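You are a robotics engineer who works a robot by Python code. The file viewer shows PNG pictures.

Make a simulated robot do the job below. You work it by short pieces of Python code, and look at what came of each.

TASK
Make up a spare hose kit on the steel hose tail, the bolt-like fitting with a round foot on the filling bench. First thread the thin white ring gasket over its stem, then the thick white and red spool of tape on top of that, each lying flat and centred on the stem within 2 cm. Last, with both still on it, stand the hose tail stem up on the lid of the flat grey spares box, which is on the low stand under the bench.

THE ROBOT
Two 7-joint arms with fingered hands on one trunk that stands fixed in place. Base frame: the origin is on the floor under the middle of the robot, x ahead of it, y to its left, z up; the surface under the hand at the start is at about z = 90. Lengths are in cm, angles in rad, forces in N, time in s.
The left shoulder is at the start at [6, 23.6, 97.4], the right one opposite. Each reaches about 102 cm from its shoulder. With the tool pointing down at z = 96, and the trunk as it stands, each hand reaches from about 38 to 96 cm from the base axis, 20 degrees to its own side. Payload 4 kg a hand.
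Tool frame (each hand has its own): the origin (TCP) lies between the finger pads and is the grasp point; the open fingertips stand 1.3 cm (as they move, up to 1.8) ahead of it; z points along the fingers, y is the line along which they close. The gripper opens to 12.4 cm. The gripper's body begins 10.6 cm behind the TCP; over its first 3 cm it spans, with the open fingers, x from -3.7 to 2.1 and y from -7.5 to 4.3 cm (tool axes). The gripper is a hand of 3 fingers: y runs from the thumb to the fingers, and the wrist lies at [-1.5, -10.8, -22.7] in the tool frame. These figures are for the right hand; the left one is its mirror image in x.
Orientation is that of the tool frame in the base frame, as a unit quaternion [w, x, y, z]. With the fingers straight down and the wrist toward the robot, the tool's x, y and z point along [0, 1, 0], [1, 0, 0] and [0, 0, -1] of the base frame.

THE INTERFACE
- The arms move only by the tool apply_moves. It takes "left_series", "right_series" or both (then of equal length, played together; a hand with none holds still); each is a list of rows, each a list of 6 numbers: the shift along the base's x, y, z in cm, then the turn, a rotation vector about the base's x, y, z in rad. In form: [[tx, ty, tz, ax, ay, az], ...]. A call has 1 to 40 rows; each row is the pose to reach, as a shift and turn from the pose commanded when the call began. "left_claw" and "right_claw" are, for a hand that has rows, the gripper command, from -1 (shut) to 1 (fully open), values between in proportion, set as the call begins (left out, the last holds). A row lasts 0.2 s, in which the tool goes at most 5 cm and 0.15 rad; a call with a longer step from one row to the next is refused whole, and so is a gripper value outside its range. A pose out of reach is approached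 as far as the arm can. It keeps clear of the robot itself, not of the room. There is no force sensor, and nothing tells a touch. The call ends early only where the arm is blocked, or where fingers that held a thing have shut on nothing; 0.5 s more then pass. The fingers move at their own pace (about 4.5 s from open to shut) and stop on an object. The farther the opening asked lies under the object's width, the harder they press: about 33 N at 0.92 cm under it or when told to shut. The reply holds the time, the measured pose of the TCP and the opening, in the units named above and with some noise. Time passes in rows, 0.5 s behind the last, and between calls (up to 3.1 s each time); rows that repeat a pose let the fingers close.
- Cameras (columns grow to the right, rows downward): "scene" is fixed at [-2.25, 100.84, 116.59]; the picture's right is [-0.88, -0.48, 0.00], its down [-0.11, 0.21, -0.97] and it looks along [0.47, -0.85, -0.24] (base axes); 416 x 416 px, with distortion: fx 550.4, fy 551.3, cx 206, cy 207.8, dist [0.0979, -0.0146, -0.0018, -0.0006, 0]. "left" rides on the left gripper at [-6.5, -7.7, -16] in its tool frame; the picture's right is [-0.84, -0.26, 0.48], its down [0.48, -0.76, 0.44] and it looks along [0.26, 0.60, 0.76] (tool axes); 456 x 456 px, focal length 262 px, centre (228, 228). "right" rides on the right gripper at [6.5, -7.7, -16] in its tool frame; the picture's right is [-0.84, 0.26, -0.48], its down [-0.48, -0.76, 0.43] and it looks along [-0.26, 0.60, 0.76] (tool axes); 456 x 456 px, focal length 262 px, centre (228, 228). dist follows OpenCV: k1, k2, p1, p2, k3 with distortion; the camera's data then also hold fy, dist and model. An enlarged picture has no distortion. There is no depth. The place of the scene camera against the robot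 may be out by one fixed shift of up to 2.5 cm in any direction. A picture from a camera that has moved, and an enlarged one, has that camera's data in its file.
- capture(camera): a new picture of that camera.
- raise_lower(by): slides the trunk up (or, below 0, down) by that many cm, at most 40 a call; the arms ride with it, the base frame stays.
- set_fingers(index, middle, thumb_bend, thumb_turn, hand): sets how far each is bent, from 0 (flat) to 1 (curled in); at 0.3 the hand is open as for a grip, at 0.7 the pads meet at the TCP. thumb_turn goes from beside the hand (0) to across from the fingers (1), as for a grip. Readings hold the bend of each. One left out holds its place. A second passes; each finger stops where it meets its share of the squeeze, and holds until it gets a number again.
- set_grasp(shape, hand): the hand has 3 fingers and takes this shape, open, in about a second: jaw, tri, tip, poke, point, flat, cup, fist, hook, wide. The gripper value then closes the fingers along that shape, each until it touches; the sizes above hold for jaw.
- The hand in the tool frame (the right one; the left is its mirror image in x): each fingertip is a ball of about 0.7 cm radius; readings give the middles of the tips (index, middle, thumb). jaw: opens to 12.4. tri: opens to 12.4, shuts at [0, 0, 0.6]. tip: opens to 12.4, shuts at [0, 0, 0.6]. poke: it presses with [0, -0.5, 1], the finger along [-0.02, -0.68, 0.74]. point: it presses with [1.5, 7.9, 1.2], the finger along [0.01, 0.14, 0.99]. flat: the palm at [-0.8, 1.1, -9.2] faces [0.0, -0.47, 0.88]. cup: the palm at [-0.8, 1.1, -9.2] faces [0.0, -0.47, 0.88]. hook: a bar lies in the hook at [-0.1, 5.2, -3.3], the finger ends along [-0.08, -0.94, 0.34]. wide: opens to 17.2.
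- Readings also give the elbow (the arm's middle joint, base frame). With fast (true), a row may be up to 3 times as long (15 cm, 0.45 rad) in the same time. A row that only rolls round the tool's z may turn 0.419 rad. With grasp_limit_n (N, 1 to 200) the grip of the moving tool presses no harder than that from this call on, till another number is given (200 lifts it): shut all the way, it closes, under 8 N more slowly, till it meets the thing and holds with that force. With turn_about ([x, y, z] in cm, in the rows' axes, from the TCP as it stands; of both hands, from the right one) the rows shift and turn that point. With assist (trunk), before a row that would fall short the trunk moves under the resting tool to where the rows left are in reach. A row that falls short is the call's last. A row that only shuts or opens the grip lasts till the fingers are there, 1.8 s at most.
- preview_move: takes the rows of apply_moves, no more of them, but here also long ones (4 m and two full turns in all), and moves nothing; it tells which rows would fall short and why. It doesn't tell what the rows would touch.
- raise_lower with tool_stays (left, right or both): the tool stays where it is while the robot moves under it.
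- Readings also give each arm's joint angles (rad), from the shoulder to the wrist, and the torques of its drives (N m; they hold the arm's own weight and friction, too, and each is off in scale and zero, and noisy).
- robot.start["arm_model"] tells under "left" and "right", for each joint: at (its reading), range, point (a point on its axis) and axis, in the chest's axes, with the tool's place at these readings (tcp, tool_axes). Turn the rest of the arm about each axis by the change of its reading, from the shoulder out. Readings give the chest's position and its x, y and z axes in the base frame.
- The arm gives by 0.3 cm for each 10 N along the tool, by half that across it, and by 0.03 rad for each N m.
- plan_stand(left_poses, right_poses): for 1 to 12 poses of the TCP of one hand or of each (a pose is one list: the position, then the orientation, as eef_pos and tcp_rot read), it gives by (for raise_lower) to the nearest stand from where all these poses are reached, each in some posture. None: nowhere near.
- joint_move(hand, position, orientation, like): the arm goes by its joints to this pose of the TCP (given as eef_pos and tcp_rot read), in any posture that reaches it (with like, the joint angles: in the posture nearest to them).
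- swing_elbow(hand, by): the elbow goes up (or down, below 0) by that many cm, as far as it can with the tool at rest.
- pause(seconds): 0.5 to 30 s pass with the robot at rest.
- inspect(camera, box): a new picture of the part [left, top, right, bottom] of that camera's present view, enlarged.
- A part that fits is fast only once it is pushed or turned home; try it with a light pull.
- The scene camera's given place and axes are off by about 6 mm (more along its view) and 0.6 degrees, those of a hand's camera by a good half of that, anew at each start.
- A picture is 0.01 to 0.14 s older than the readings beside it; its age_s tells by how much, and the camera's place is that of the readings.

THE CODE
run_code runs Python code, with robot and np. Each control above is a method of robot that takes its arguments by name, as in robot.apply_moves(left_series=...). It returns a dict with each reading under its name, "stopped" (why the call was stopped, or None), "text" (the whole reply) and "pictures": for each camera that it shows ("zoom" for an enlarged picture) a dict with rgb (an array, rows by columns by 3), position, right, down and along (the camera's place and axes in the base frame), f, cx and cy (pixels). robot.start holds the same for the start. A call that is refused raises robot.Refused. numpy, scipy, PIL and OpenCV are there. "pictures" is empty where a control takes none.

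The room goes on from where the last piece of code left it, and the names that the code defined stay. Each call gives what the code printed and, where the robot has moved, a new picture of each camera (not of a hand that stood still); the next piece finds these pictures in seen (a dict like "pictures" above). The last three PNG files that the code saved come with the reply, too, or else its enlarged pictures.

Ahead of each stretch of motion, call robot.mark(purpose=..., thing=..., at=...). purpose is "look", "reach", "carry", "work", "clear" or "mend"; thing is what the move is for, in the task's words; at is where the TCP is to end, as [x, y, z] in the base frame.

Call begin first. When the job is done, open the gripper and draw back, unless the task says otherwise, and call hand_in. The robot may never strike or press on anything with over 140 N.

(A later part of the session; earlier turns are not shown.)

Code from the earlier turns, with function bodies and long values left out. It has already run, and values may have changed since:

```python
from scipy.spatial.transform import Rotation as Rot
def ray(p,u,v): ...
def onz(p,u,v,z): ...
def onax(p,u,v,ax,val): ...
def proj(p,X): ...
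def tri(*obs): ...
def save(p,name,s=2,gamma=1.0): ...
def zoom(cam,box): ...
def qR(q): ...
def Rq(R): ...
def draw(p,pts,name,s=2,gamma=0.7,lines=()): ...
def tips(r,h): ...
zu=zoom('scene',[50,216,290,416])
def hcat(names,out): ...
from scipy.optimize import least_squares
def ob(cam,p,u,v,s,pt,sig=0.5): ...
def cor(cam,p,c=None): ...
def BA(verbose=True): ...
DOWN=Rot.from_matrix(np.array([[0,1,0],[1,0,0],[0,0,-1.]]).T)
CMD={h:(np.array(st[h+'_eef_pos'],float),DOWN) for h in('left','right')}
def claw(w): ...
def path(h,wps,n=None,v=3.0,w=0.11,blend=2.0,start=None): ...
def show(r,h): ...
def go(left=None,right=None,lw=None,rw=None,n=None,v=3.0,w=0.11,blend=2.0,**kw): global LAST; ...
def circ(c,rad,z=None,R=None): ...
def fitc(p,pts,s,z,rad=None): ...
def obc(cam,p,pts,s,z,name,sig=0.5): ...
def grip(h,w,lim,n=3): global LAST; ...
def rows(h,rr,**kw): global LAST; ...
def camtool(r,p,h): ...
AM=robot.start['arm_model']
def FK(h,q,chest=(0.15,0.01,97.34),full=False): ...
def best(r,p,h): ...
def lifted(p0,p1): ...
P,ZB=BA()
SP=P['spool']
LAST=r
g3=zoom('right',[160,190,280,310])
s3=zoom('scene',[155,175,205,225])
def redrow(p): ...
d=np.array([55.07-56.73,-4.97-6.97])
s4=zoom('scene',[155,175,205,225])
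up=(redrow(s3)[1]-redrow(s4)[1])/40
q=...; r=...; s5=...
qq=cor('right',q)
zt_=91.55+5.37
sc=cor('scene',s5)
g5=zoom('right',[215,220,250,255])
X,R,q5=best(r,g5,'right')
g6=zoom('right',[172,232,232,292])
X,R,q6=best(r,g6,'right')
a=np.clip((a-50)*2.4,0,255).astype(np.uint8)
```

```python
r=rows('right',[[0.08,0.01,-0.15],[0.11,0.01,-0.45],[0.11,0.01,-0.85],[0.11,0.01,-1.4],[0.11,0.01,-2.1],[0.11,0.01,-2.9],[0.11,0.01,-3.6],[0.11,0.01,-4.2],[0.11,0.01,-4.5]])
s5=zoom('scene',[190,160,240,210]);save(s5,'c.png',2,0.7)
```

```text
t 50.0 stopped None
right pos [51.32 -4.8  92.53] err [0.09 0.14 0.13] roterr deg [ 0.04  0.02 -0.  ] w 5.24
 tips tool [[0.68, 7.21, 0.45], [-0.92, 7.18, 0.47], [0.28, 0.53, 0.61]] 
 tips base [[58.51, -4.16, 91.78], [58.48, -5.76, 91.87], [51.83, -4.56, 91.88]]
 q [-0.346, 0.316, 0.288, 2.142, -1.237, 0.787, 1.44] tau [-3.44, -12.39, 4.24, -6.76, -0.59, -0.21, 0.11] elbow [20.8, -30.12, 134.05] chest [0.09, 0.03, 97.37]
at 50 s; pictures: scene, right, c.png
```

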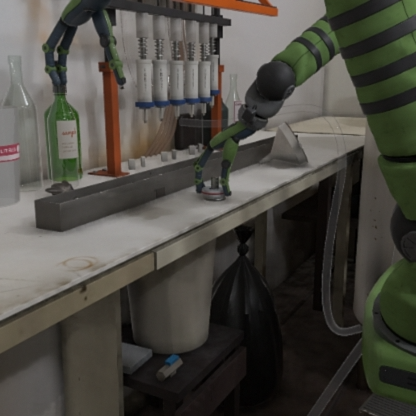

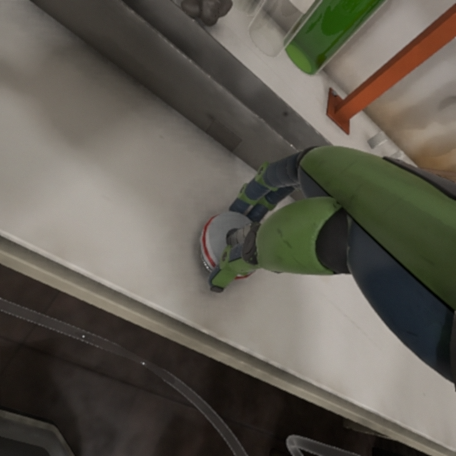

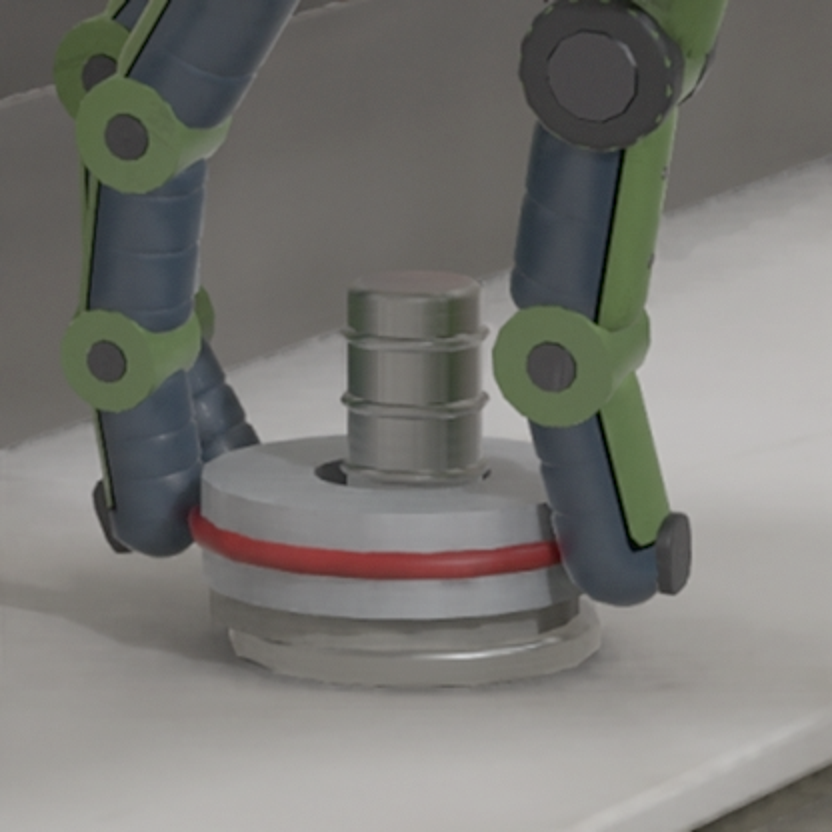

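```python
zc=cor('scene',zu)
print('edge',[onz(zc,u/2.4,v/2.4,90.15) for u,v in [(0,480),(430,280),(900,55)]])
rc=cor('right',seen['right']);print('edge R',[onz(rc,u,v,90.15) for u,v in [(0,228),(200,340),(400,450)]])
for x in (46,46.5,47,47.5,48.5):
    print(x,[onax(zc,u/2.4,v/2.4,0,x) for u,v in [(443,312),(444,384),(425,316),(430,387),(287,465)]])
for z in (45,50,55,60):
    print(z,[onz(zc,u/2.4,v/2.4,z) for u,v in [(530,896),(803,637),(335,817),(424,741),(505,670)]])
save(zoom('right',[0,200,160,360]),'a.png',2,0.5)
save(zoom('scene',[105,315,205,415]),'b.png',2.4,0.55)
save(zoom('scene',[216,130,416,416]),'c.png',2.4,0.5)
for psi in (-70,-80,-90,-100):
    print(psi)
def Rside(psi,th=73):
    return Rot.from_rotvec([0,0,np.radians(psi+90)])*Rot.from_rotvec([-np.radians(th),0,0])*DOWN
print(Rside(-90).as_matrix())
```

```text
edge [array([47.94, 52.57, 90.15]), array([47.85, 29.43, 90.15]), array([ 48.33, -18.65,  90.15])]
edge R [array([48.66,  8.58, 90.15]), array([47.73, -5.46, 90.15]), array([ 46.33, -28.92,  90.15])]
46 [array([46.  , 31.29, 89.67]), array([46.  , 31.32, 86.78]), array([46.  , 32.49, 89.87]), array([46.  , 32.26, 86.97]), array([46.  , 41.06, 86.93])]
46.5 [array([46.5 , 30.55, 89.38]), array([46.5 , 30.59, 86.46]), array([46.5 , 31.77, 89.57]), array([46.5 , 31.54, 86.64]), array([46.5 , 40.43, 86.61])]
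47 [array([47.  , 29.82, 89.09]), array([47.  , 29.85, 86.13]), array([47.  , 31.05, 89.28]), array([47.  , 30.82, 86.32]), array([47.  , 39.8 , 86.28])]
47.5 [array([47.5 , 29.09, 88.79]), array([47.5 , 29.12, 85.81]), array([47.5 , 30.33, 88.99]), array([47.5, 30.1, 86. ]), array([47.5 , 39.18, 85.96])]
48.5 [array([48.5 , 27.62, 88.2 ]), array([48.5 , 27.66, 85.16]), array([48.5 , 28.89, 88.4 ]), array([48.5 , 28.65, 85.35]), array([48.5 , 37.92, 85.31])]
45 [array([60.02,  3.35, 45.  ]), array([ 60.31, -32.97,  45.  ]), array([74.53,  1.9 , 45.  ]), array([75.05, -8.19, 45.  ]), array([ 75.73, -18.78,  45.  ])]
50 [array([55.79, 10.06, 50.  ]), array([ 56.07, -23.76,  50.  ]), array([69.3,  8.7, 50. ]), array([69.79, -0.68, 50.  ]), array([ 70.42, -10.55,  50.  ])]
55 [array([51.57, 16.76, 55.  ]), array([ 51.82, -14.55,  55.  ]), array([64.07, 15.51, 55.  ]), array([64.53,  6.82, 55.  ]), array([65.11, -2.32, 55.  ])]
60 [array([47.34, 23.47, 60.  ]), array([47.58, -5.34, 60.  ]), array([58.85, 22.31, 60.  ]), array([59.26, 14.32, 60.  ]), array([59.8 ,  5.91, 60.  ])]
-70
-80
-90
-100
[[ 0.    1.    0.  ]
 [ 0.29  0.   -0.96]
 [-0.96  0.   -0.29]]
at 50 s; pictures: a.png, b.png, c.png
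```

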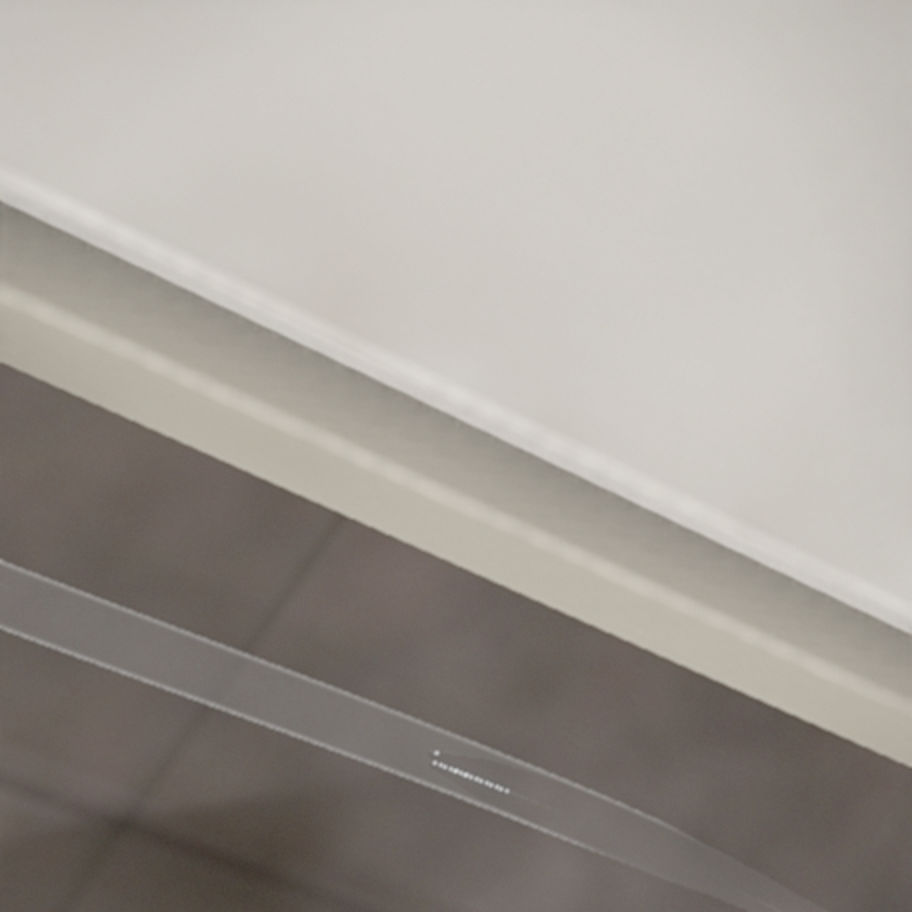

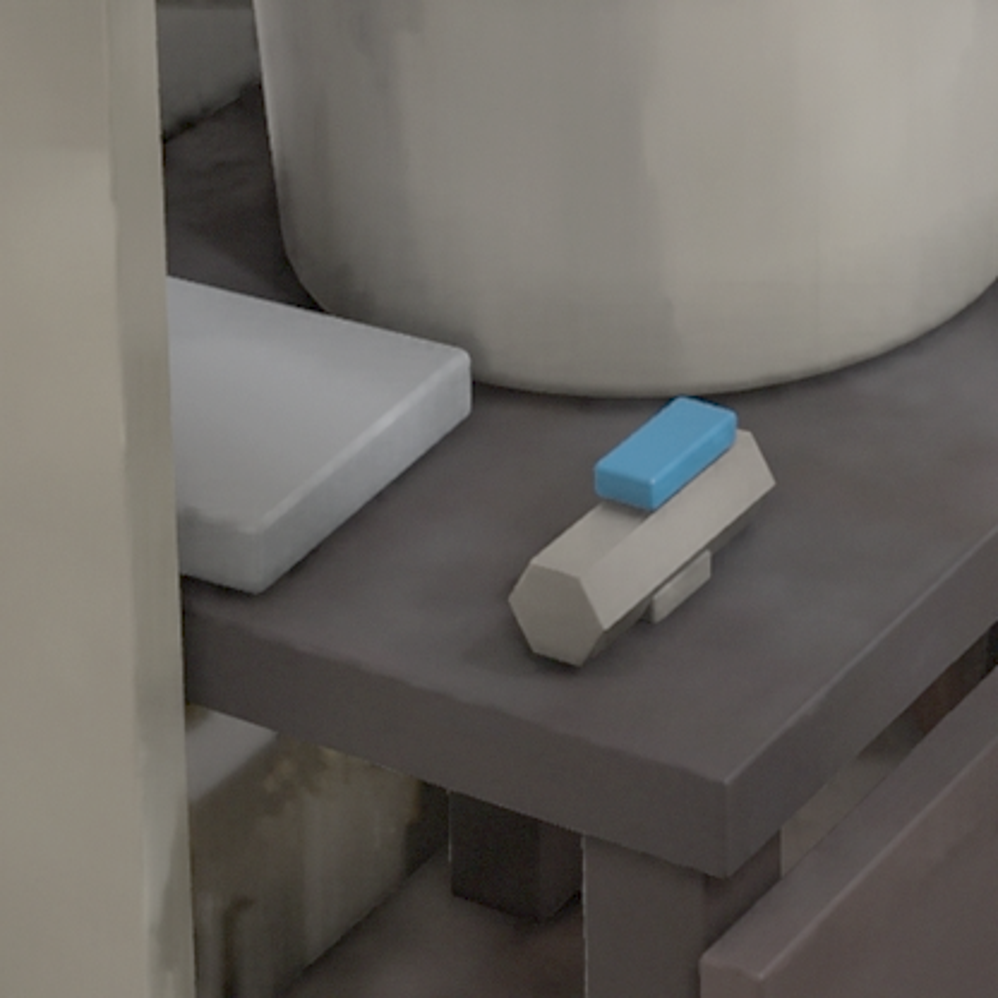

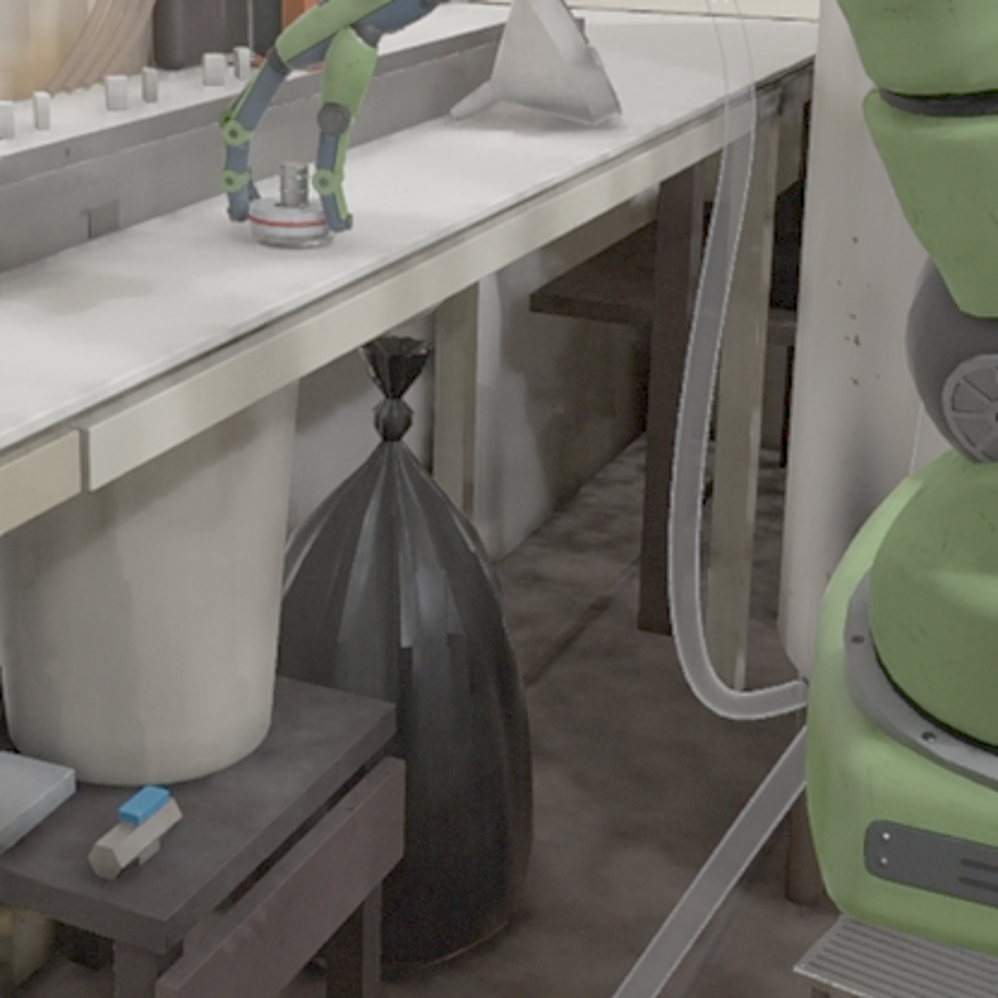

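```python
def IK(h,X,R,q0,chest=(0.15,0.01,97.34),elbow_z=None):
    lo,hi=np.array(AM[h]['range']).T
    def f(q):
        x,Rr,pts=FK(h,q,chest,True)
        e=[x-X,20*(Rr*R.inv()).as_rotvec(),0.02*(q-q0)]
        if elbow_z is not None: e.append([0.1*(pts[3,2]-elbow_z)])
        return np.concatenate(e)
    s=least_squares(f,np.clip(q0,lo+1e-3,hi-1e-3),bounds=(lo,hi));return s.x,np.abs(s.fun[:6]).max()
RT=Rside(-85)
udir=RT.apply([0,0,1]);udir[2]=0;udir/=np.linalg.norm(udir)
GT=np.array([55.0,-4.96,94.2])-0.25*udir;print(GT)
pre=GT-1.5*udir+[0,0,3.2]
wl=[(pre-3*udir+[0,0,4],RT),pre]
c=CMD['right'][0];PARK=np.array([49,-29,105.])
wr=[c+[0,0,5.0],(PARK,DOWN)]
L,_=path('left',wl);Rr,_=path('right',wr,n=len(L));print(len(L))
pv=robot.preview_move(left_series=L.tolist(),right_series=Rr.tolist());print(pv)
print(IK('left',GT,RT,np.array(LAST['left_joint angles'])))
print(np.hstack([L[:,:3]+CMD['left'][0],Rr[:,:3]+c]))
```

```text
[54.98 -4.71 94.2 ]
18
{'stopped': None, 'text': 'every row is in reach\nleft fingertips at the last pose, as now bent (base frame): [[61.7, -3.2, 98.2], [61.7, -2.7, 96.5], [47.9, -3.8, 97.5]]\nright fingertips at the last pose, as now bent (base frame): [[56.2, -28.2, 104.6], [56.2, -29.9, 104.5], [49.5, -28.7, 104.4]]', 'every row is in reach': '', 'left fingertips at the last pose, as now bent (base frame)': [[61.7, -3.2, 98.2], [61.7, -2.7, 96.5], [47.9, -3.8, 97.5]], 'right fingertips at the last pose, as now bent (base frame)': [[56.2, -28.2, 104.6], [56.2, -29.9, 104.5], [49.5, -28.7, 104.4]], 'pictures': {}}
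(array([ 0.24,  0.53,  0.5 ,  2.35, -0.52, -0.7 ,  1.05]), np.float64(4.9479806653058096e-05))
[[ 65.28  22.12 115.77  51.23  -4.95  92.84]
 [ 64.9   21.33 115.27  51.23  -4.97  93.74]
 [ 64.33  20.15 114.51  51.22  -5.06  95.05]
 [ 63.57  18.56 113.48  51.18  -5.53  96.57]
 [ 62.71  16.75 112.32  51.06  -6.78  97.76]
 [ 61.84  14.94 111.15  50.9   -8.6   98.53]
 [ 60.97  13.13 109.99  50.71 -10.58  99.18]
 [ 60.11  11.31 108.82  50.52 -12.59  99.81]
 [ 59.24   9.5  107.66  50.34 -14.6  100.45]
 [ 58.38   7.69 106.5   50.15 -16.6  101.08]
 [ 57.51   5.88 105.33  49.97 -18.61 101.72]
 [ 56.64   4.07 104.17  49.78 -20.62 102.35]
 [ 55.79   2.26 102.99  49.59 -22.62 102.99]
 [ 55.05   0.47 101.69  49.41 -24.63 103.62]
 [ 54.76  -1.05 100.18  49.24 -26.39 104.18]
 [ 54.77  -2.15  98.81  49.12 -27.71 104.59]
 [ 54.82  -2.87  97.87  49.04 -28.58 104.87]
 [ 54.85  -3.22  97.4   49.   -29.   105.  ]]
at 50 s; pictures: scene
```

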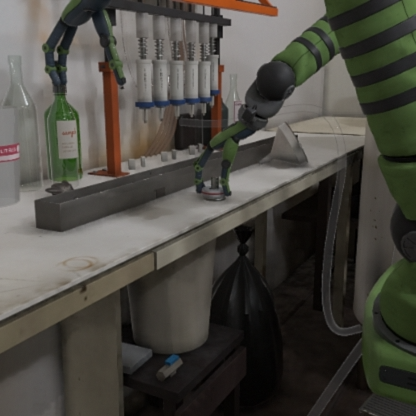

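```python
robot.mark(purpose='clear',thing='thick white and red spool of tape',at=list(PARK))
r=robot.set_fingers(index=0.258,middle=0.258,thumb_bend=0.70,hand='right');LAST=r;show(r,'right')
robot.mark(purpose='reach',thing='steel hose tail',at=list(GT))
r=go(left=wl,right=wr,lw=4.4)
g7=zoom('left',[185,225,305,345]);X,R,q=best(r,g7,'left')
draw(cor('left',q),R.apply(r['left_fingertips'])+X,'a.png',lines=[circ(P['stem'],.88),circ(P['foot'],2.42)])
s7=zoom('scene',[180,145,245,210]);draw(cor('scene',s7),R.apply(r['left_fingertips'])+X,'b.png',2.5,lines=[circ(P['stem'],.88)])
```

```text
t 51.4 stopped None
right pos [51.34 -4.84 92.38] err [ 0.11  0.1  -0.02] roterr deg [-0.12  0.02  0.  ] w 6.93
 tips tool [[0.84, 7.91, 0.15], [-0.94, 8.0, 0.51], [0.05, -0.53, 0.87]] 
 tips base [[59.24, -4.02, 91.89], [59.32, -5.82, 91.66], [50.78, -4.85, 91.53]]
 q [-0.346, 0.318, 0.288, 2.143, -1.239, 0.785, 1.44] tau [-3.45, -13.04, 4.39, -7.57, -0.58, -0.11, 0.15] elbow [20.87, -29.7, 133.83] chest [0.1, 0.03, 97.37]
t 56.6 stopped None
left pos [54.58 -2.97 97.56] err [-0.27  0.25  0.16] roterr deg [0.26 0.04 0.22] w 4.56
 tips tool [[-0.86, 2.92, 0.56], [0.89, 2.92, 0.52], [0.07, -2.95, 0.74]] 
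 tips base [[57.56, -3.49, 98.21], [57.51, -2.94, 96.55], [51.7, -3.92, 97.27]]
 q [0.141, 0.391, 0.374, 2.361, 2.512, 0.667, -1.887] tau [-5.96, -15.59, 4.4, -5.22, -0.06, 1.26, -0.02] elbow [24.52, 36.81, 130.24] chest [0.05, -0.02, 97.43]
t 56.6 stopped None
right pos [ 48.93 -28.95 104.93] err [-0.07  0.05 -0.07] roterr deg [ 0.   -0.16  0.  ] w 6.08
 tips tool [[0.84, 7.91, 0.15], [-0.94, 8.0, 0.51], [0.24, 0.41, 0.8]] 
 tips base [[56.84, -28.11, 104.8], [56.93, -29.89, 104.44], [49.34, -28.71, 104.13]]
 q [-0.101, -0.199, 0.017, 2.119, -0.586, 0.661, 0.365] tau [-0.93, -5.3, 4.21, -8.68, -0.25, -0.79, 0.06] elbow [2.18, -37.58, 134.5] chest [0.05, -0.02, 97.43]
at 57 s; pictures: scene, right, left, a.png, b.png
```

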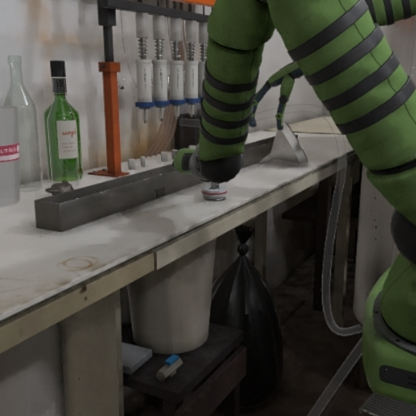

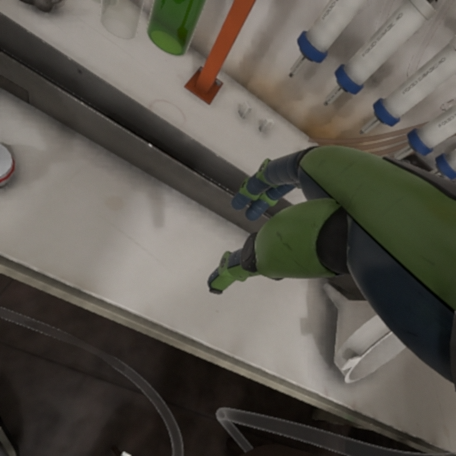

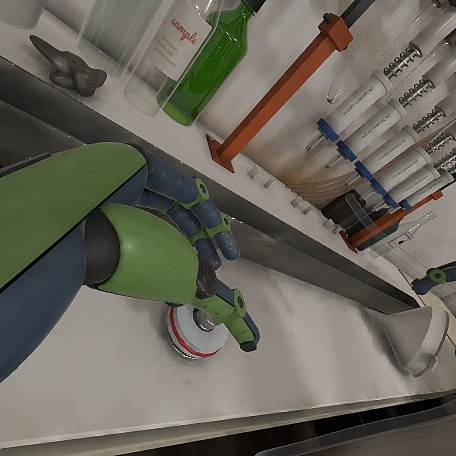

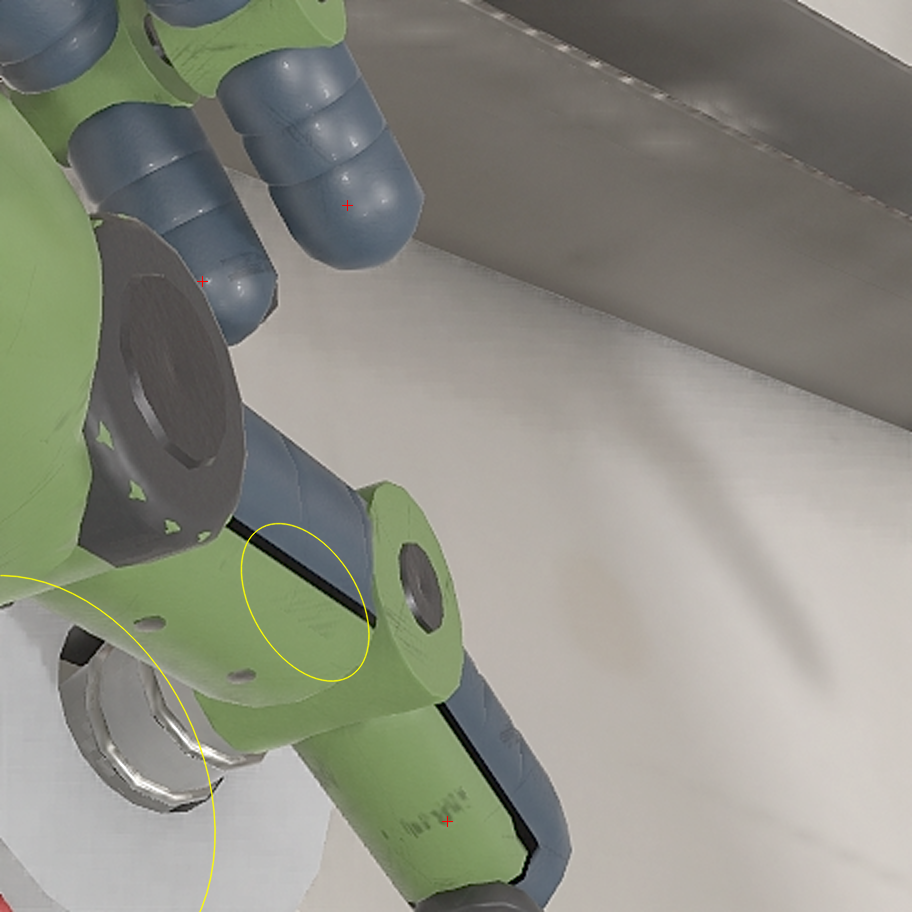

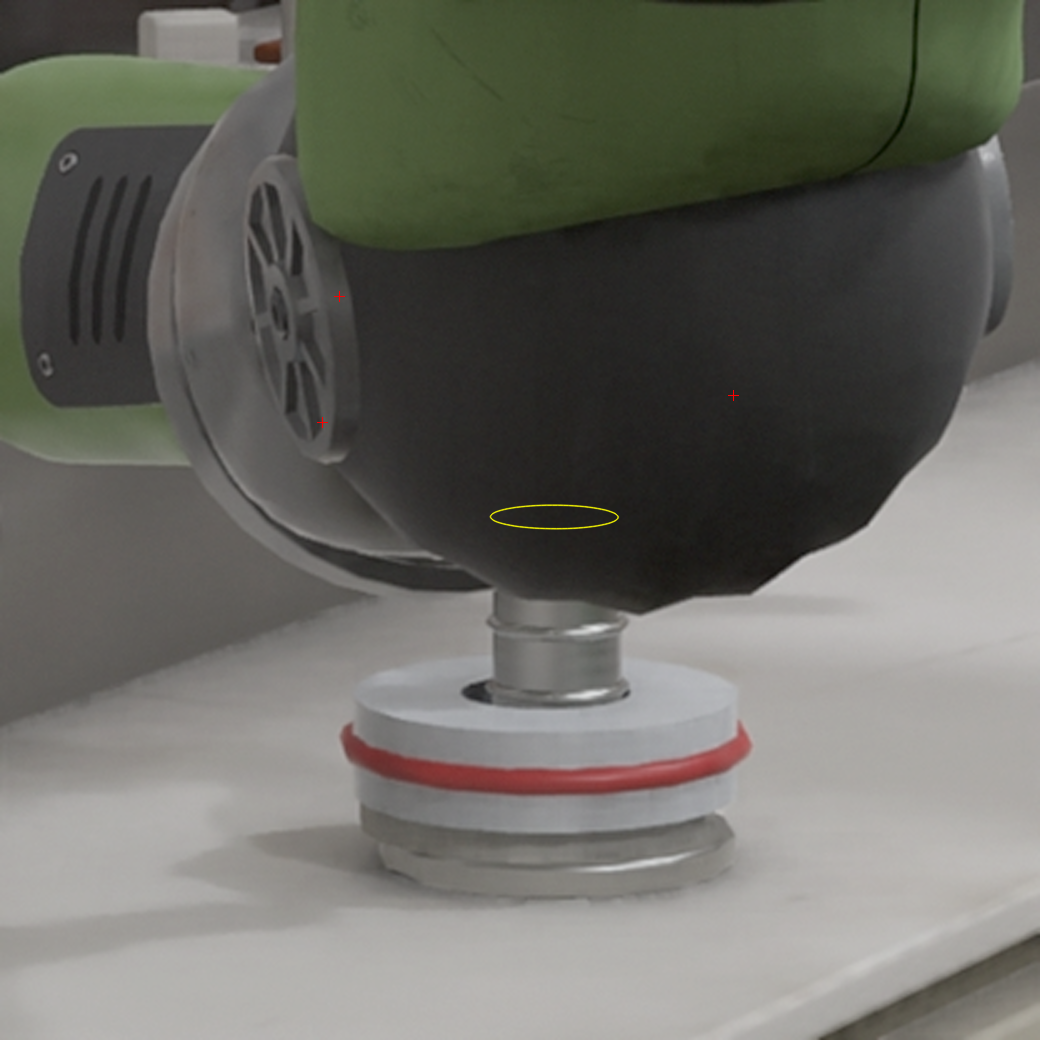

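```python
r7=r
g8=zoom('left',[155,285,240,370]);X,R,q8=best(r,g8,'left');print(X,FK('left',r['left_joint angles'],r['chest position'])[0],r['chest axes'])
draw(cor('left',q8),[],'a.png',gamma=1,lines=[circ([55.2,-4.97,92.55],2.69),circ([55.2,-4.97,92.55],1.18),circ([55.05,-4.96,90.2],2.42)])
g9=zoom('left',[240,125,340,225]);X,R,q9=best(r,g9,'left')
draw(cor('left',q9),[P['n1'],P['n2'],P['b2']],'b.png')
```

```text
[54.62 -2.96 97.45] [54.39 -2.98 97.7 ] [[1.0, 0.0, -0.0013], [0.0, 1.0, 0.0002], [0.0013, -0.0002, 1.0]]
at 57 s; pictures: a.png, b.png
```

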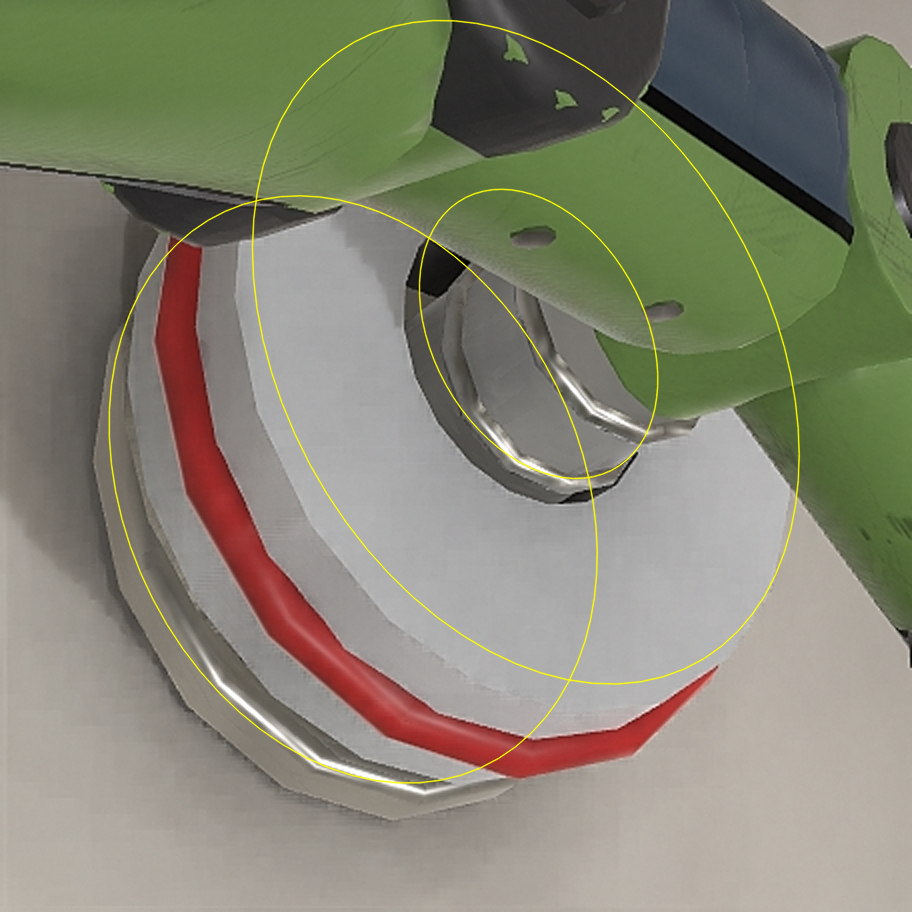

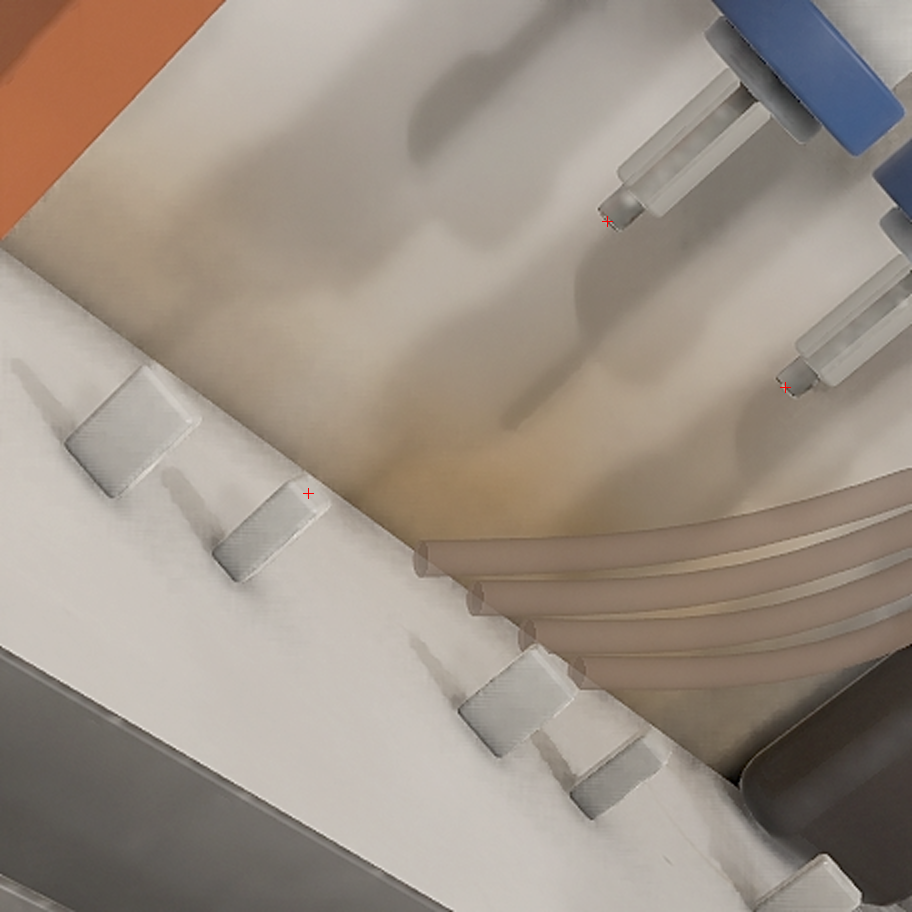

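```python
qq=cor('left',q8)
outer=[(238,245),(237,290),(258,405),(310,518),(388,617),(478,682),(566,708),(650,706),(722,662),(770,590),(789,500)]
inner=[(417,243),(406,280),(404,325),(414,372),(437,420),(470,460),(508,490),(550,503),(590,501),(618,484),(637,455)]
for z in (92.2,92.35,92.5,92.65): print(z,fitc(qq,outer,2,z),fitc(qq,inner,2,z))
print(fitc(qq,[(93,462),(117,590),(188,707),(285,788),(396,820),(490,800)],2,90.0))
q0=np.array(r['left_joint angles'])
def chain(poses,q0,ez=None):
    q=q0
    for X,psi,cz in poses:
        ch=(0.05,0,cz);q,e=IK('left',np.array(X,float),Rside(psi),q,ch);pts=FK('left',q,ch,True)[2]
        print(X,psi,cz,'q',q,'e',round(e,2),'elb',pts[3].round(0),'wr',pts[5].round(0))
chain([(GT,-85,97.4),((55,-4,99),-85,97.4),((48,4,99),-100,97.4),((42,12,99),-110,97.4),((36,20,98),-115,97.4),((36,20,65),-115,64.4),((42,17,60),-90,64.4),((52,12,56),-70,64.4),((65,5,54),-55,64.4),((80,-3,51),-48,64.4)],q0)
```

```text
92.2 (array([55.19, -5.13, 92.2 ]), np.float64(2.7445941614705216), np.float64(0.014797871055092227)) (array([55.21, -5.13, 92.2 ]), np.float64(1.2337861923654223), np.float64(0.014137489917081858))
92.35 (array([55.1 , -4.99, 92.35]), np.float64(2.719323972809777), np.float64(0.014661623233942045)) (array([55.13, -4.99, 92.35]), np.float64(1.2224264036302641), np.float64(0.014007322383075005))
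92.5 (array([55.02, -4.86, 92.5 ]), np.float64(2.694053784177621), np.float64(0.014525375401579943)) (array([55.04, -4.86, 92.5 ]), np.float64(1.2110666149154674), np.float64(0.013877154836672512))
92.65 (array([54.93, -4.73, 92.65]), np.float64(2.668783595511289), np.float64(0.014389127581222905)) (array([54.95, -4.73, 92.65]), np.float64(1.1997068261857873), np.float64(0.013746987299559255))
(array([54.96, -5.04, 90.  ]), np.float64(2.5319914649310906), np.float64(0.01773482894210643))
[54.98 -4.71 94.2 ] -85 97.4 q [ 0.1   0.5   0.34  2.34  2.57  0.74 -1.99] e 0.0 elb [ 28.  36. 128.] wr [42. 16. 99.]
(55, -4, 99) -85 97.4 q [ 0.12  0.38  0.39  2.33  2.53  0.63 -1.87] e 0.0 elb [ 24.  36. 131.] wr [ 42.  17. 104.]
(48, 4, 99) -100 97.4 q [ 0.28  0.24  0.26  2.37  1.7   0.79 -1.33] e 0.0 elb [ 19.  39. 132.] wr [ 41.  28. 104.]
(42, 12, 99) -110 97.4 q [ 0.41  0.16  0.14  2.36  1.27  1.05 -1.15] e 0.0 elb [ 15.  40. 133.] wr [ 39.  36. 104.]
(36, 20, 98) -115 97.4 q [ 0.55  0.11  0.01  2.35  1.    1.28 -1.16] e 0.0 elb [ 13.  41. 133.] wr [ 36.  45. 103.]
(36, 20, 65) -115 64.4 q [ 0.55  0.11  0.01  2.35  1.    1.28 -1.16] e 0.0 elb [ 13.  41. 100.] wr [36. 45. 70.]
(42, 17, 60) -90 64.4 q [ 0.53  0.17  0.01  2.56  1.57  1.02 -1.52] e 0.0 elb [15. 42. 99.] wr [31. 39. 65.]
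(52, 12, 56) -70 64.4 q [ 0.09  0.41 -0.14  2.57  2.39  1.07 -1.91] e 0.17 elb [25. 38. 96.] wr [35. 29. 61.]
(65, 5, 54) -55 64.4 q [-1.04  1.14 -1.13  2.29  2.86  1.19 -1.05] e 0.91 elb [28.  1. 89.] wr [44. 18. 60.]
(80, -3, 51) -48 64.4 q [-1.14  2.06 -1.7   1.76  2.86  0.78  0.15] e 1.1 elb [ 24. -11.  58.] wr [57.  6. 58.]
at 57 s; pictures: none, as the robot has not moved
```

```python
def swivel(pts):
    S,E,W=pts[1],pts[3],pts[5];n=(W-S)/np.linalg.norm(W-S);up=np.array([0,0,1.]);up=up-n*(n@up);up/=np.linalg.norm(up);out=np.cross(up,n)
    return np.degrees(np.arctan2((E-S)@out,(E-S)@up))
def IKs(h,X,R,sw,q0,chest):
    def f(q):
        x,Rr,pts=FK(h,q,chest,True);return np.r_[x-X,20*(Rr*R.inv()).as_rotvec(),0.2*(swivel(pts)-sw)]
    s=least_squares(f,q0);return s.x,np.abs(s.fun).max()
def benchdist(p): # distance of a point to the bench slab x>47, 85.5<z<90.2
    return np.hypot(np.maximum(47-p[...,0],0),np.maximum(np.maximum(85.5-p[...,2],p[...,2]-90.2),0))
def armclear(pts):
    a=(pts[4]-pts[5]);a/=np.linalg.norm(a);t=np.linspace(0,1,40)[:,None]
    return benchdist(pts[5]+a*36*t).min(),benchdist(pts[1]+(pts[3]-pts[1])*t).min()
print('now swivel',swivel(FK('left',q0,r['chest position'],True)[2]))
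for X,psi,cz in [(GT,-85,97.4),((36,20,65),-115,64.4),((80,-3,51),-48,64.4),((75,4,56),-48,64.4),((80,-3,51),-60,64.4),((80,-3,51),-48,77.4)]:
    print(X,psi,cz);q=np.array([0.1,0.5,0.34,2.34,2.57-np.pi,-0.74,-1.99+np.pi])
    for sw in (-20,0,20,40,60,80):
        q,e=IKs('left',np.array(X,float),Rside(psi),sw,q,(0.05,0,cz));pts=FK('left',q,(0.05,0,cz),True)[2]
        print('  ',sw,q,round(e,2),'elb',pts[3].round(0),'clear',np.round(armclear(pts),1))
```

```text
now swivel 27.95029278701077
[54.98 -4.71 94.2 ] -85 97.4
   -20 [-1.1   0.82 -1.06  2.34 -0.72 -1.25  1.92] 0.0 elb [ 23.   8. 130.] clear [10.3 39.8]
   0 [-0.78  0.58 -0.66  2.34 -0.72 -1.03  1.65] 0.0 elb [ 25.  20. 132.] clear [10.3 39.5]
   20 [-0.19  0.48  0.01  2.34 -0.64 -0.82  1.33] 0.0 elb [ 27.  31. 130.] clear [10.3 38.4]
   40 [ 0.39  0.59  0.67  2.34 -0.44 -0.65  0.9 ] 0.0 elb [ 30.  41. 124.] clear [10.3 35.6]
   60 [ 0.7   0.83  1.07  2.34 -0.08 -0.56  0.34] 0.0 elb [ 32.  48. 115.] clear [10.3 29.5]
   80 [ 0.84  1.12  1.31  2.34  0.31 -0.6  -0.27] 0.0 elb [ 33.  52. 104.] clear [10.3 20. ]
(36, 20, 65) -115 64.4
   -20 [-0.73  0.61 -1.53  2.35 -1.92 -1.84  1.71] 0.0 elb [26. 23. 99.] clear [14.5 23.2]
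   0 [-0.6   0.3  -1.26  2.35 -2.02 -1.53  1.84] 0.0 elb [ 19.  33. 101.] clear [16.5 30.4]
   20 [ 0.9   0.12  0.38  2.35 -2.16 -1.25  2.  ] 0.0 elb [12. 42. 99.] clear [18.  35.9]
   40 [ 1.74  0.38  1.36  2.35 -2.38 -0.99  2.24] 0.0 elb [ 7. 51. 93.] clear [19. 40.]
   60 [ 1.81  0.69  1.57  2.35 -2.71 -0.8   2.59] 0.0 elb [ 4. 58. 84.] clear [19.1 43. ]
   80 [ 1.78  1.    1.71  2.35 -3.16 -0.74  3.05] 0.0 elb [ 3. 62. 74.] clear [19.1 45.6]
(80, -3, 51) -48 64.4
   -20 [-0.8   1.17 -0.74  1.77  0.16 -0.8   1.66] 0.0 elb [34.  4. 85.] clear [ 7.6 13.1]
   0 [-0.56  1.02 -0.39  1.77  0.2  -0.85  1.29] 0.0 elb [37. 13. 87.] clear [4.3 9.8]
   20 [-0.25  0.97  0.01  1.77  0.22 -0.9   0.94] 0.0 elb [40. 22. 85.] clear [2.6 7.1]
   40 [ 0.05  1.03  0.4   1.77  0.21 -0.96  0.6 ] 0.0 elb [42. 30. 81.] clear [4.4 7.1]
   60 [ 0.3   1.17  0.75  1.77  0.18 -1.02  0.27] 0.0 elb [43. 36. 73.] clear [11.9 12.7]
   80 [ 0.47  1.38  1.03  1.77  0.13 -1.06 -0.05] 0.0 elb [43. 40. 65.] clear [21.1 21.3]
(75, 4, 56) -48 64.4
   -20 [-0.86  0.99 -0.86  2.02 -0.02 -0.88  1.75] 0.0 elb [31.  7. 91.] clear [ 7.6 16.3]
   0 [-0.58  0.81 -0.48  2.02  0.06 -0.89  1.36] 0.0 elb [33. 18. 93.] clear [ 5.6 14.1]
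   20 [-0.18  0.75  0.01  2.02  0.13 -0.92  0.98] 0.0 elb [35. 28. 91.] clear [ 4.7 11.8]
   40 [ 0.22  0.82  0.49  2.02  0.18 -0.97  0.6 ] 0.0 elb [37. 37. 86.] clear [ 5.2 10.1]
   60 [ 0.5   1.    0.87  2.02  0.2  -1.02  0.25] 0.0 elb [38. 43. 78.] clear [ 9.  11.9]
   80 [ 0.67  1.24  1.14  2.02  0.2  -1.08 -0.09] 0.0 elb [38. 47. 68.] clear [18.3 19.7]
(80, -3, 51) -60 64.4
   -20 [-0.72  1.15 -0.76  1.73 -0.21 -0.88  1.85] 0.0 elb [36.  7. 85.] clear [ 5.9 11. ]
   0 [-0.47  1.01 -0.4   1.73 -0.19 -0.82  1.49] 0.0 elb [38. 16. 86.] clear [3.3 8.7]
   20 [-0.17  0.96  0.    1.73 -0.15 -0.77  1.11] 0.0 elb [40. 25. 85.] clear [2.4 6.8]
   40 [ 0.13  1.01  0.4   1.73 -0.08 -0.74  0.71] 0.0 elb [41. 33. 80.] clear [4.9 7.6]
   60 [ 0.38  1.15  0.76  1.73  0.01 -0.73  0.31] 0.0 elb [42. 39. 73.] clear [12.1 13.3]
   80 [ 0.54  1.36  1.05  1.73  0.09 -0.75 -0.1 ] 0.0 elb [41. 42. 65.] clear [21.2 21.7]
(80, -3, 51) -48 77.4
   -20 [-0.67  1.41 -0.64  1.64  0.23 -0.94  1.64] 0.0 elb [39.  3. 88.] clear [3.1 8.4]
   0 [-0.45  1.29 -0.35  1.64  0.18 -1.    1.33] 0.0 elb [42. 11. 90.] clear [0.  5.1]
   20 [-0.19  1.24 -0.02  1.64  0.11 -1.04  1.02] 0.0 elb [44. 20. 88.] clear [0.  2.9]
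   40 [ 0.07  1.28  0.3   1.64  0.03 -1.06  0.72] 0.0 elb [45. 28. 84.] clear [1.3 2.3]
   60 [ 0.29  1.39  0.61  1.64 -0.05 -1.05  0.42] 0.0 elb [45. 34. 78.] clear [8.  7.9]
   80 [ 0.48  1.55  0.87  1.64 -0.12 -1.03  0.11] 0.0 elb [43. 38. 70.] clear [16.3 15.8]
at 57 s; pictures: none, as the robot has not moved
```

```python
def boost(p,g=0.45): return (255*(p['rgb']/255.)**g).astype(np.uint8)
za=zoom('right',[0,236,220,456]);zb=zoom('left',[256,256,456,456])
def standlines(z):
    a,b=[onz(zc,u/2.4,v/2.4,z) for u,v in [(530,896),(803,637)]];return np.linspace(a,b,10)
draw(cor('right',za),[],'a.png',gamma=0.45,lines=[standlines(55),standlines(50)]);draw(cor('left',zb),[],'b.png',gamma=0.45)
save(zoom('scene',[0,236,180,416]),'c.png',2.4,0.55)
```

```text
at 57 s; pictures: a.png, b.png, c.png
```

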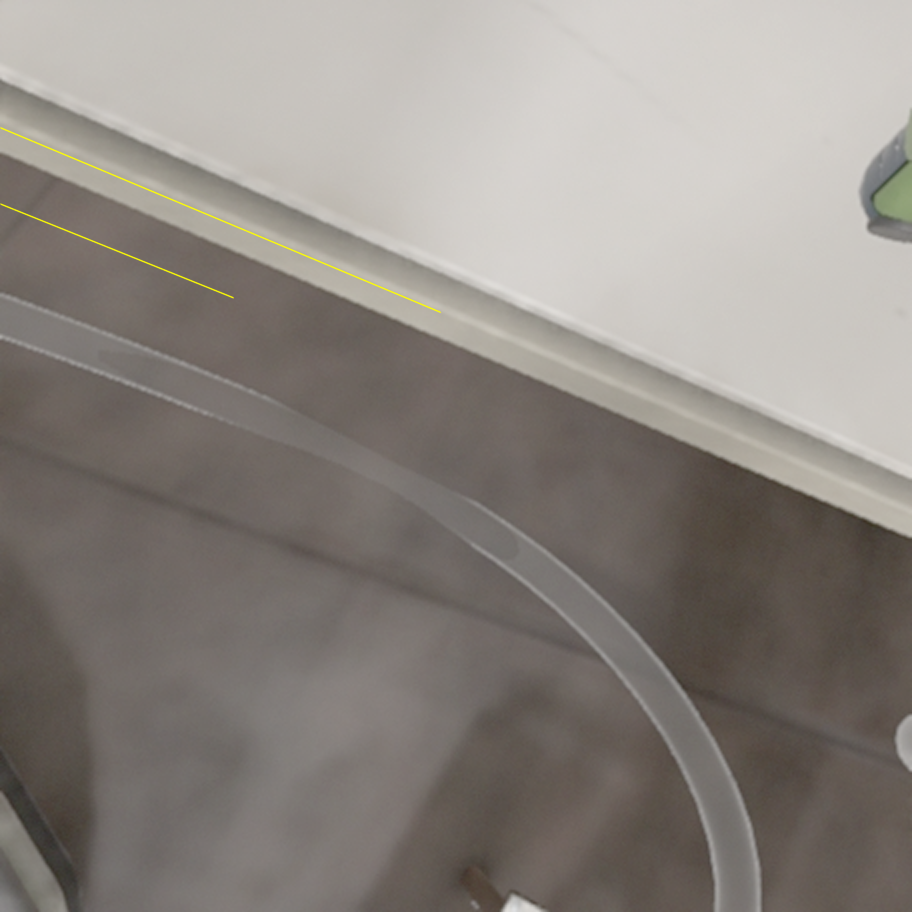

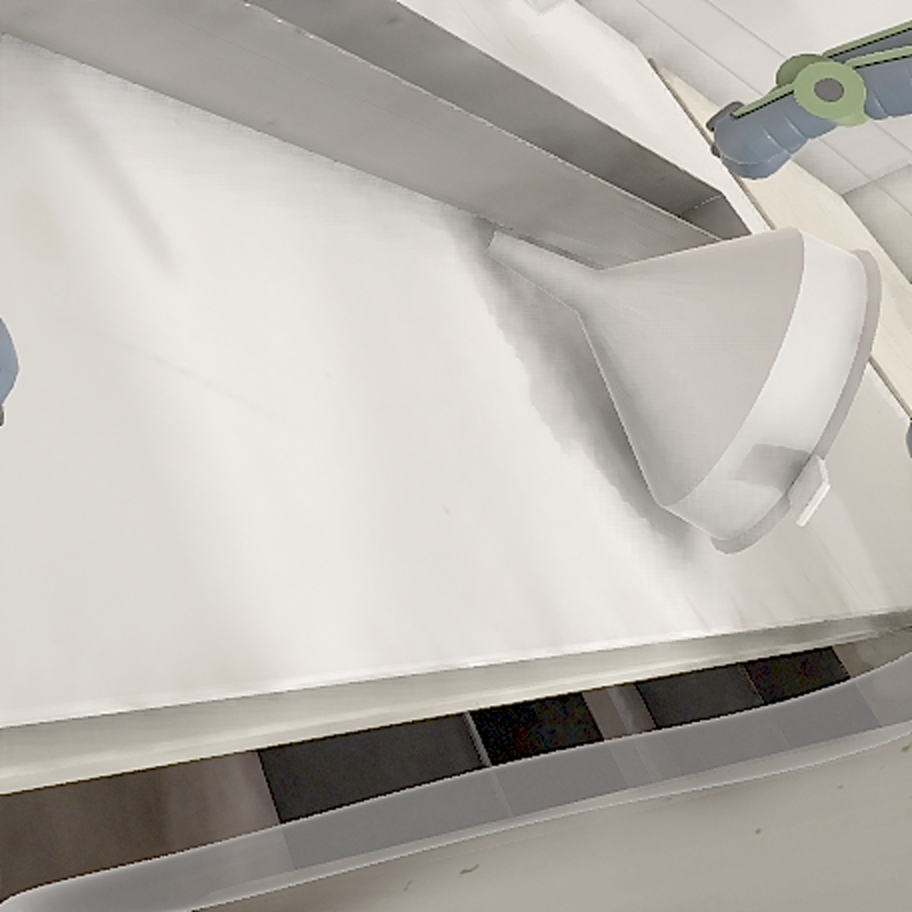

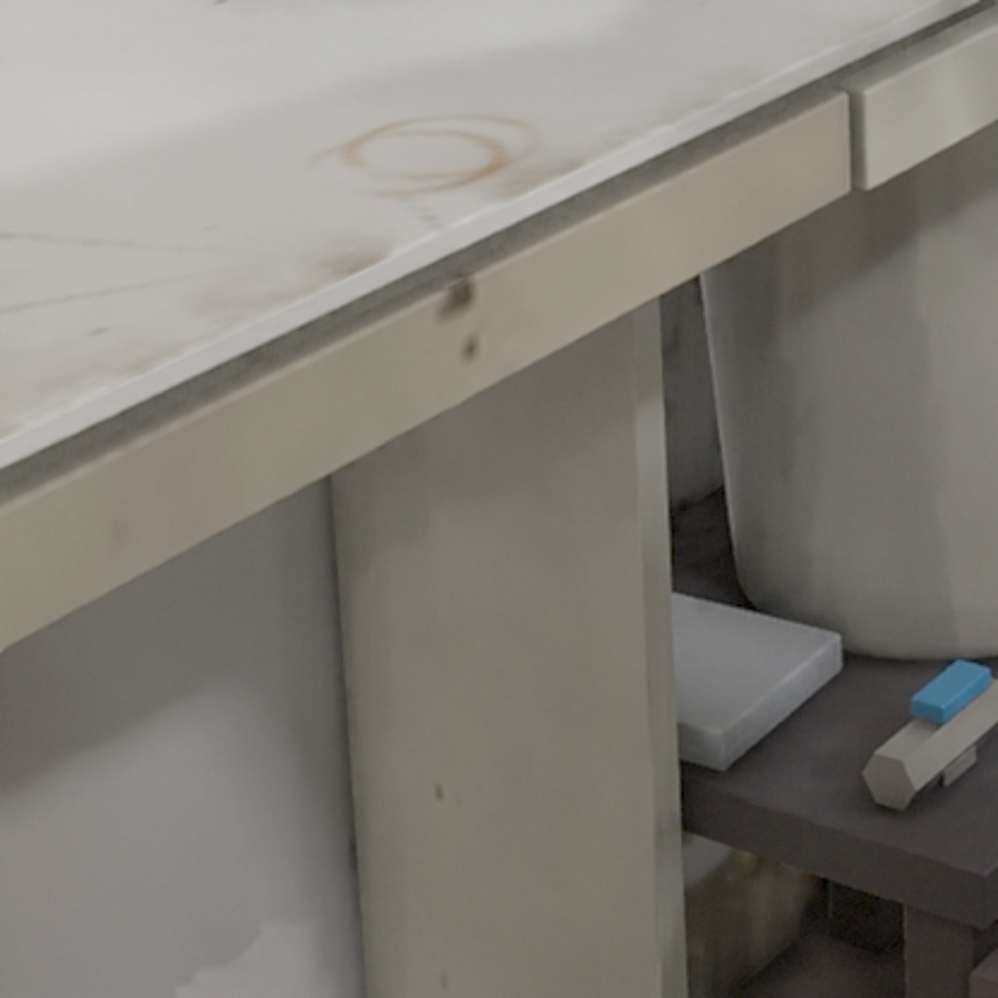

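```python
zd=cor('scene',zoom('scene',[105,315,205,415]))
f=lambda u,v,z:onz(zd,u/2.4,v/2.4,z)
print('wall foot',f(290,985,0),f(440,850,0),'leg foot',f(450,895,0),f(538,922,0),f(580,892,0))
for z in (40,42,44,46,48,50): print(z,'back',f(165,140,z),f(255,88,z),'corner',f(725,783,z),'box',f(256,596,z),f(471,412,z),'valve',f(560,663,z))
print('bench back',onz(cor('left',q9),20/2,262/2,90.15),onz(cor('left',q9),700/2,755/2,90.15))
```

```text
wall foot [104.91 -38.72  -0.  ] [105.02 -48.2    0.  ] leg foot [103.07 -46.02   0.  ] [ 99.34 -46.18   0.  ] [ 99.03 -48.48   0.  ]
40 back [ 98.31 -25.16  40.  ] [ 98.07 -29.5   40.  ] corner [64.31 -3.4  40.  ] box [79.77 -4.84 40.  ] [ 80.35 -15.7   40.  ] valve [70.94 -6.01 40.  ]
42 back [ 95.74 -21.92  42.  ] [ 95.5  -26.14  42.  ] corner [62.61 -0.72 42.  ] box [77.68 -2.12 42.  ] [ 78.24 -12.7   42.  ] valve [69.08 -3.26 42.  ]
44 back [ 93.17 -18.67  44.  ] [ 92.94 -22.79  44.  ] corner [60.92  1.97 44.  ] box [75.59  0.6  44.  ] [76.13 -9.7  44.  ] valve [67.22 -0.51 44.  ]
46 back [ 90.6  -15.43  46.  ] [ 90.38 -19.43  46.  ] corner [59.23  4.65 46.  ] box [73.5   3.32 46.  ] [74.03 -6.7  46.  ] valve [65.35  2.24 46.  ]
48 back [ 88.03 -12.18  48.  ] [ 87.81 -16.07  48.  ] corner [57.54  7.33 48.  ] box [71.41  6.04 48.  ] [71.92 -3.7  48.  ] valve [63.49  4.99 48.  ]
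50 back [85.46 -8.94 50.  ] [ 85.25 -12.72  50.  ] corner [55.85 10.02 50.  ] box [69.31  8.76 50.  ] [69.82 -0.7  50.  ] valve [61.63  7.74 50.  ]
bench back [104.76 -28.04  90.15] [105.07 -65.65  90.15]
at 57 s; pictures: 158_zoom.png
```

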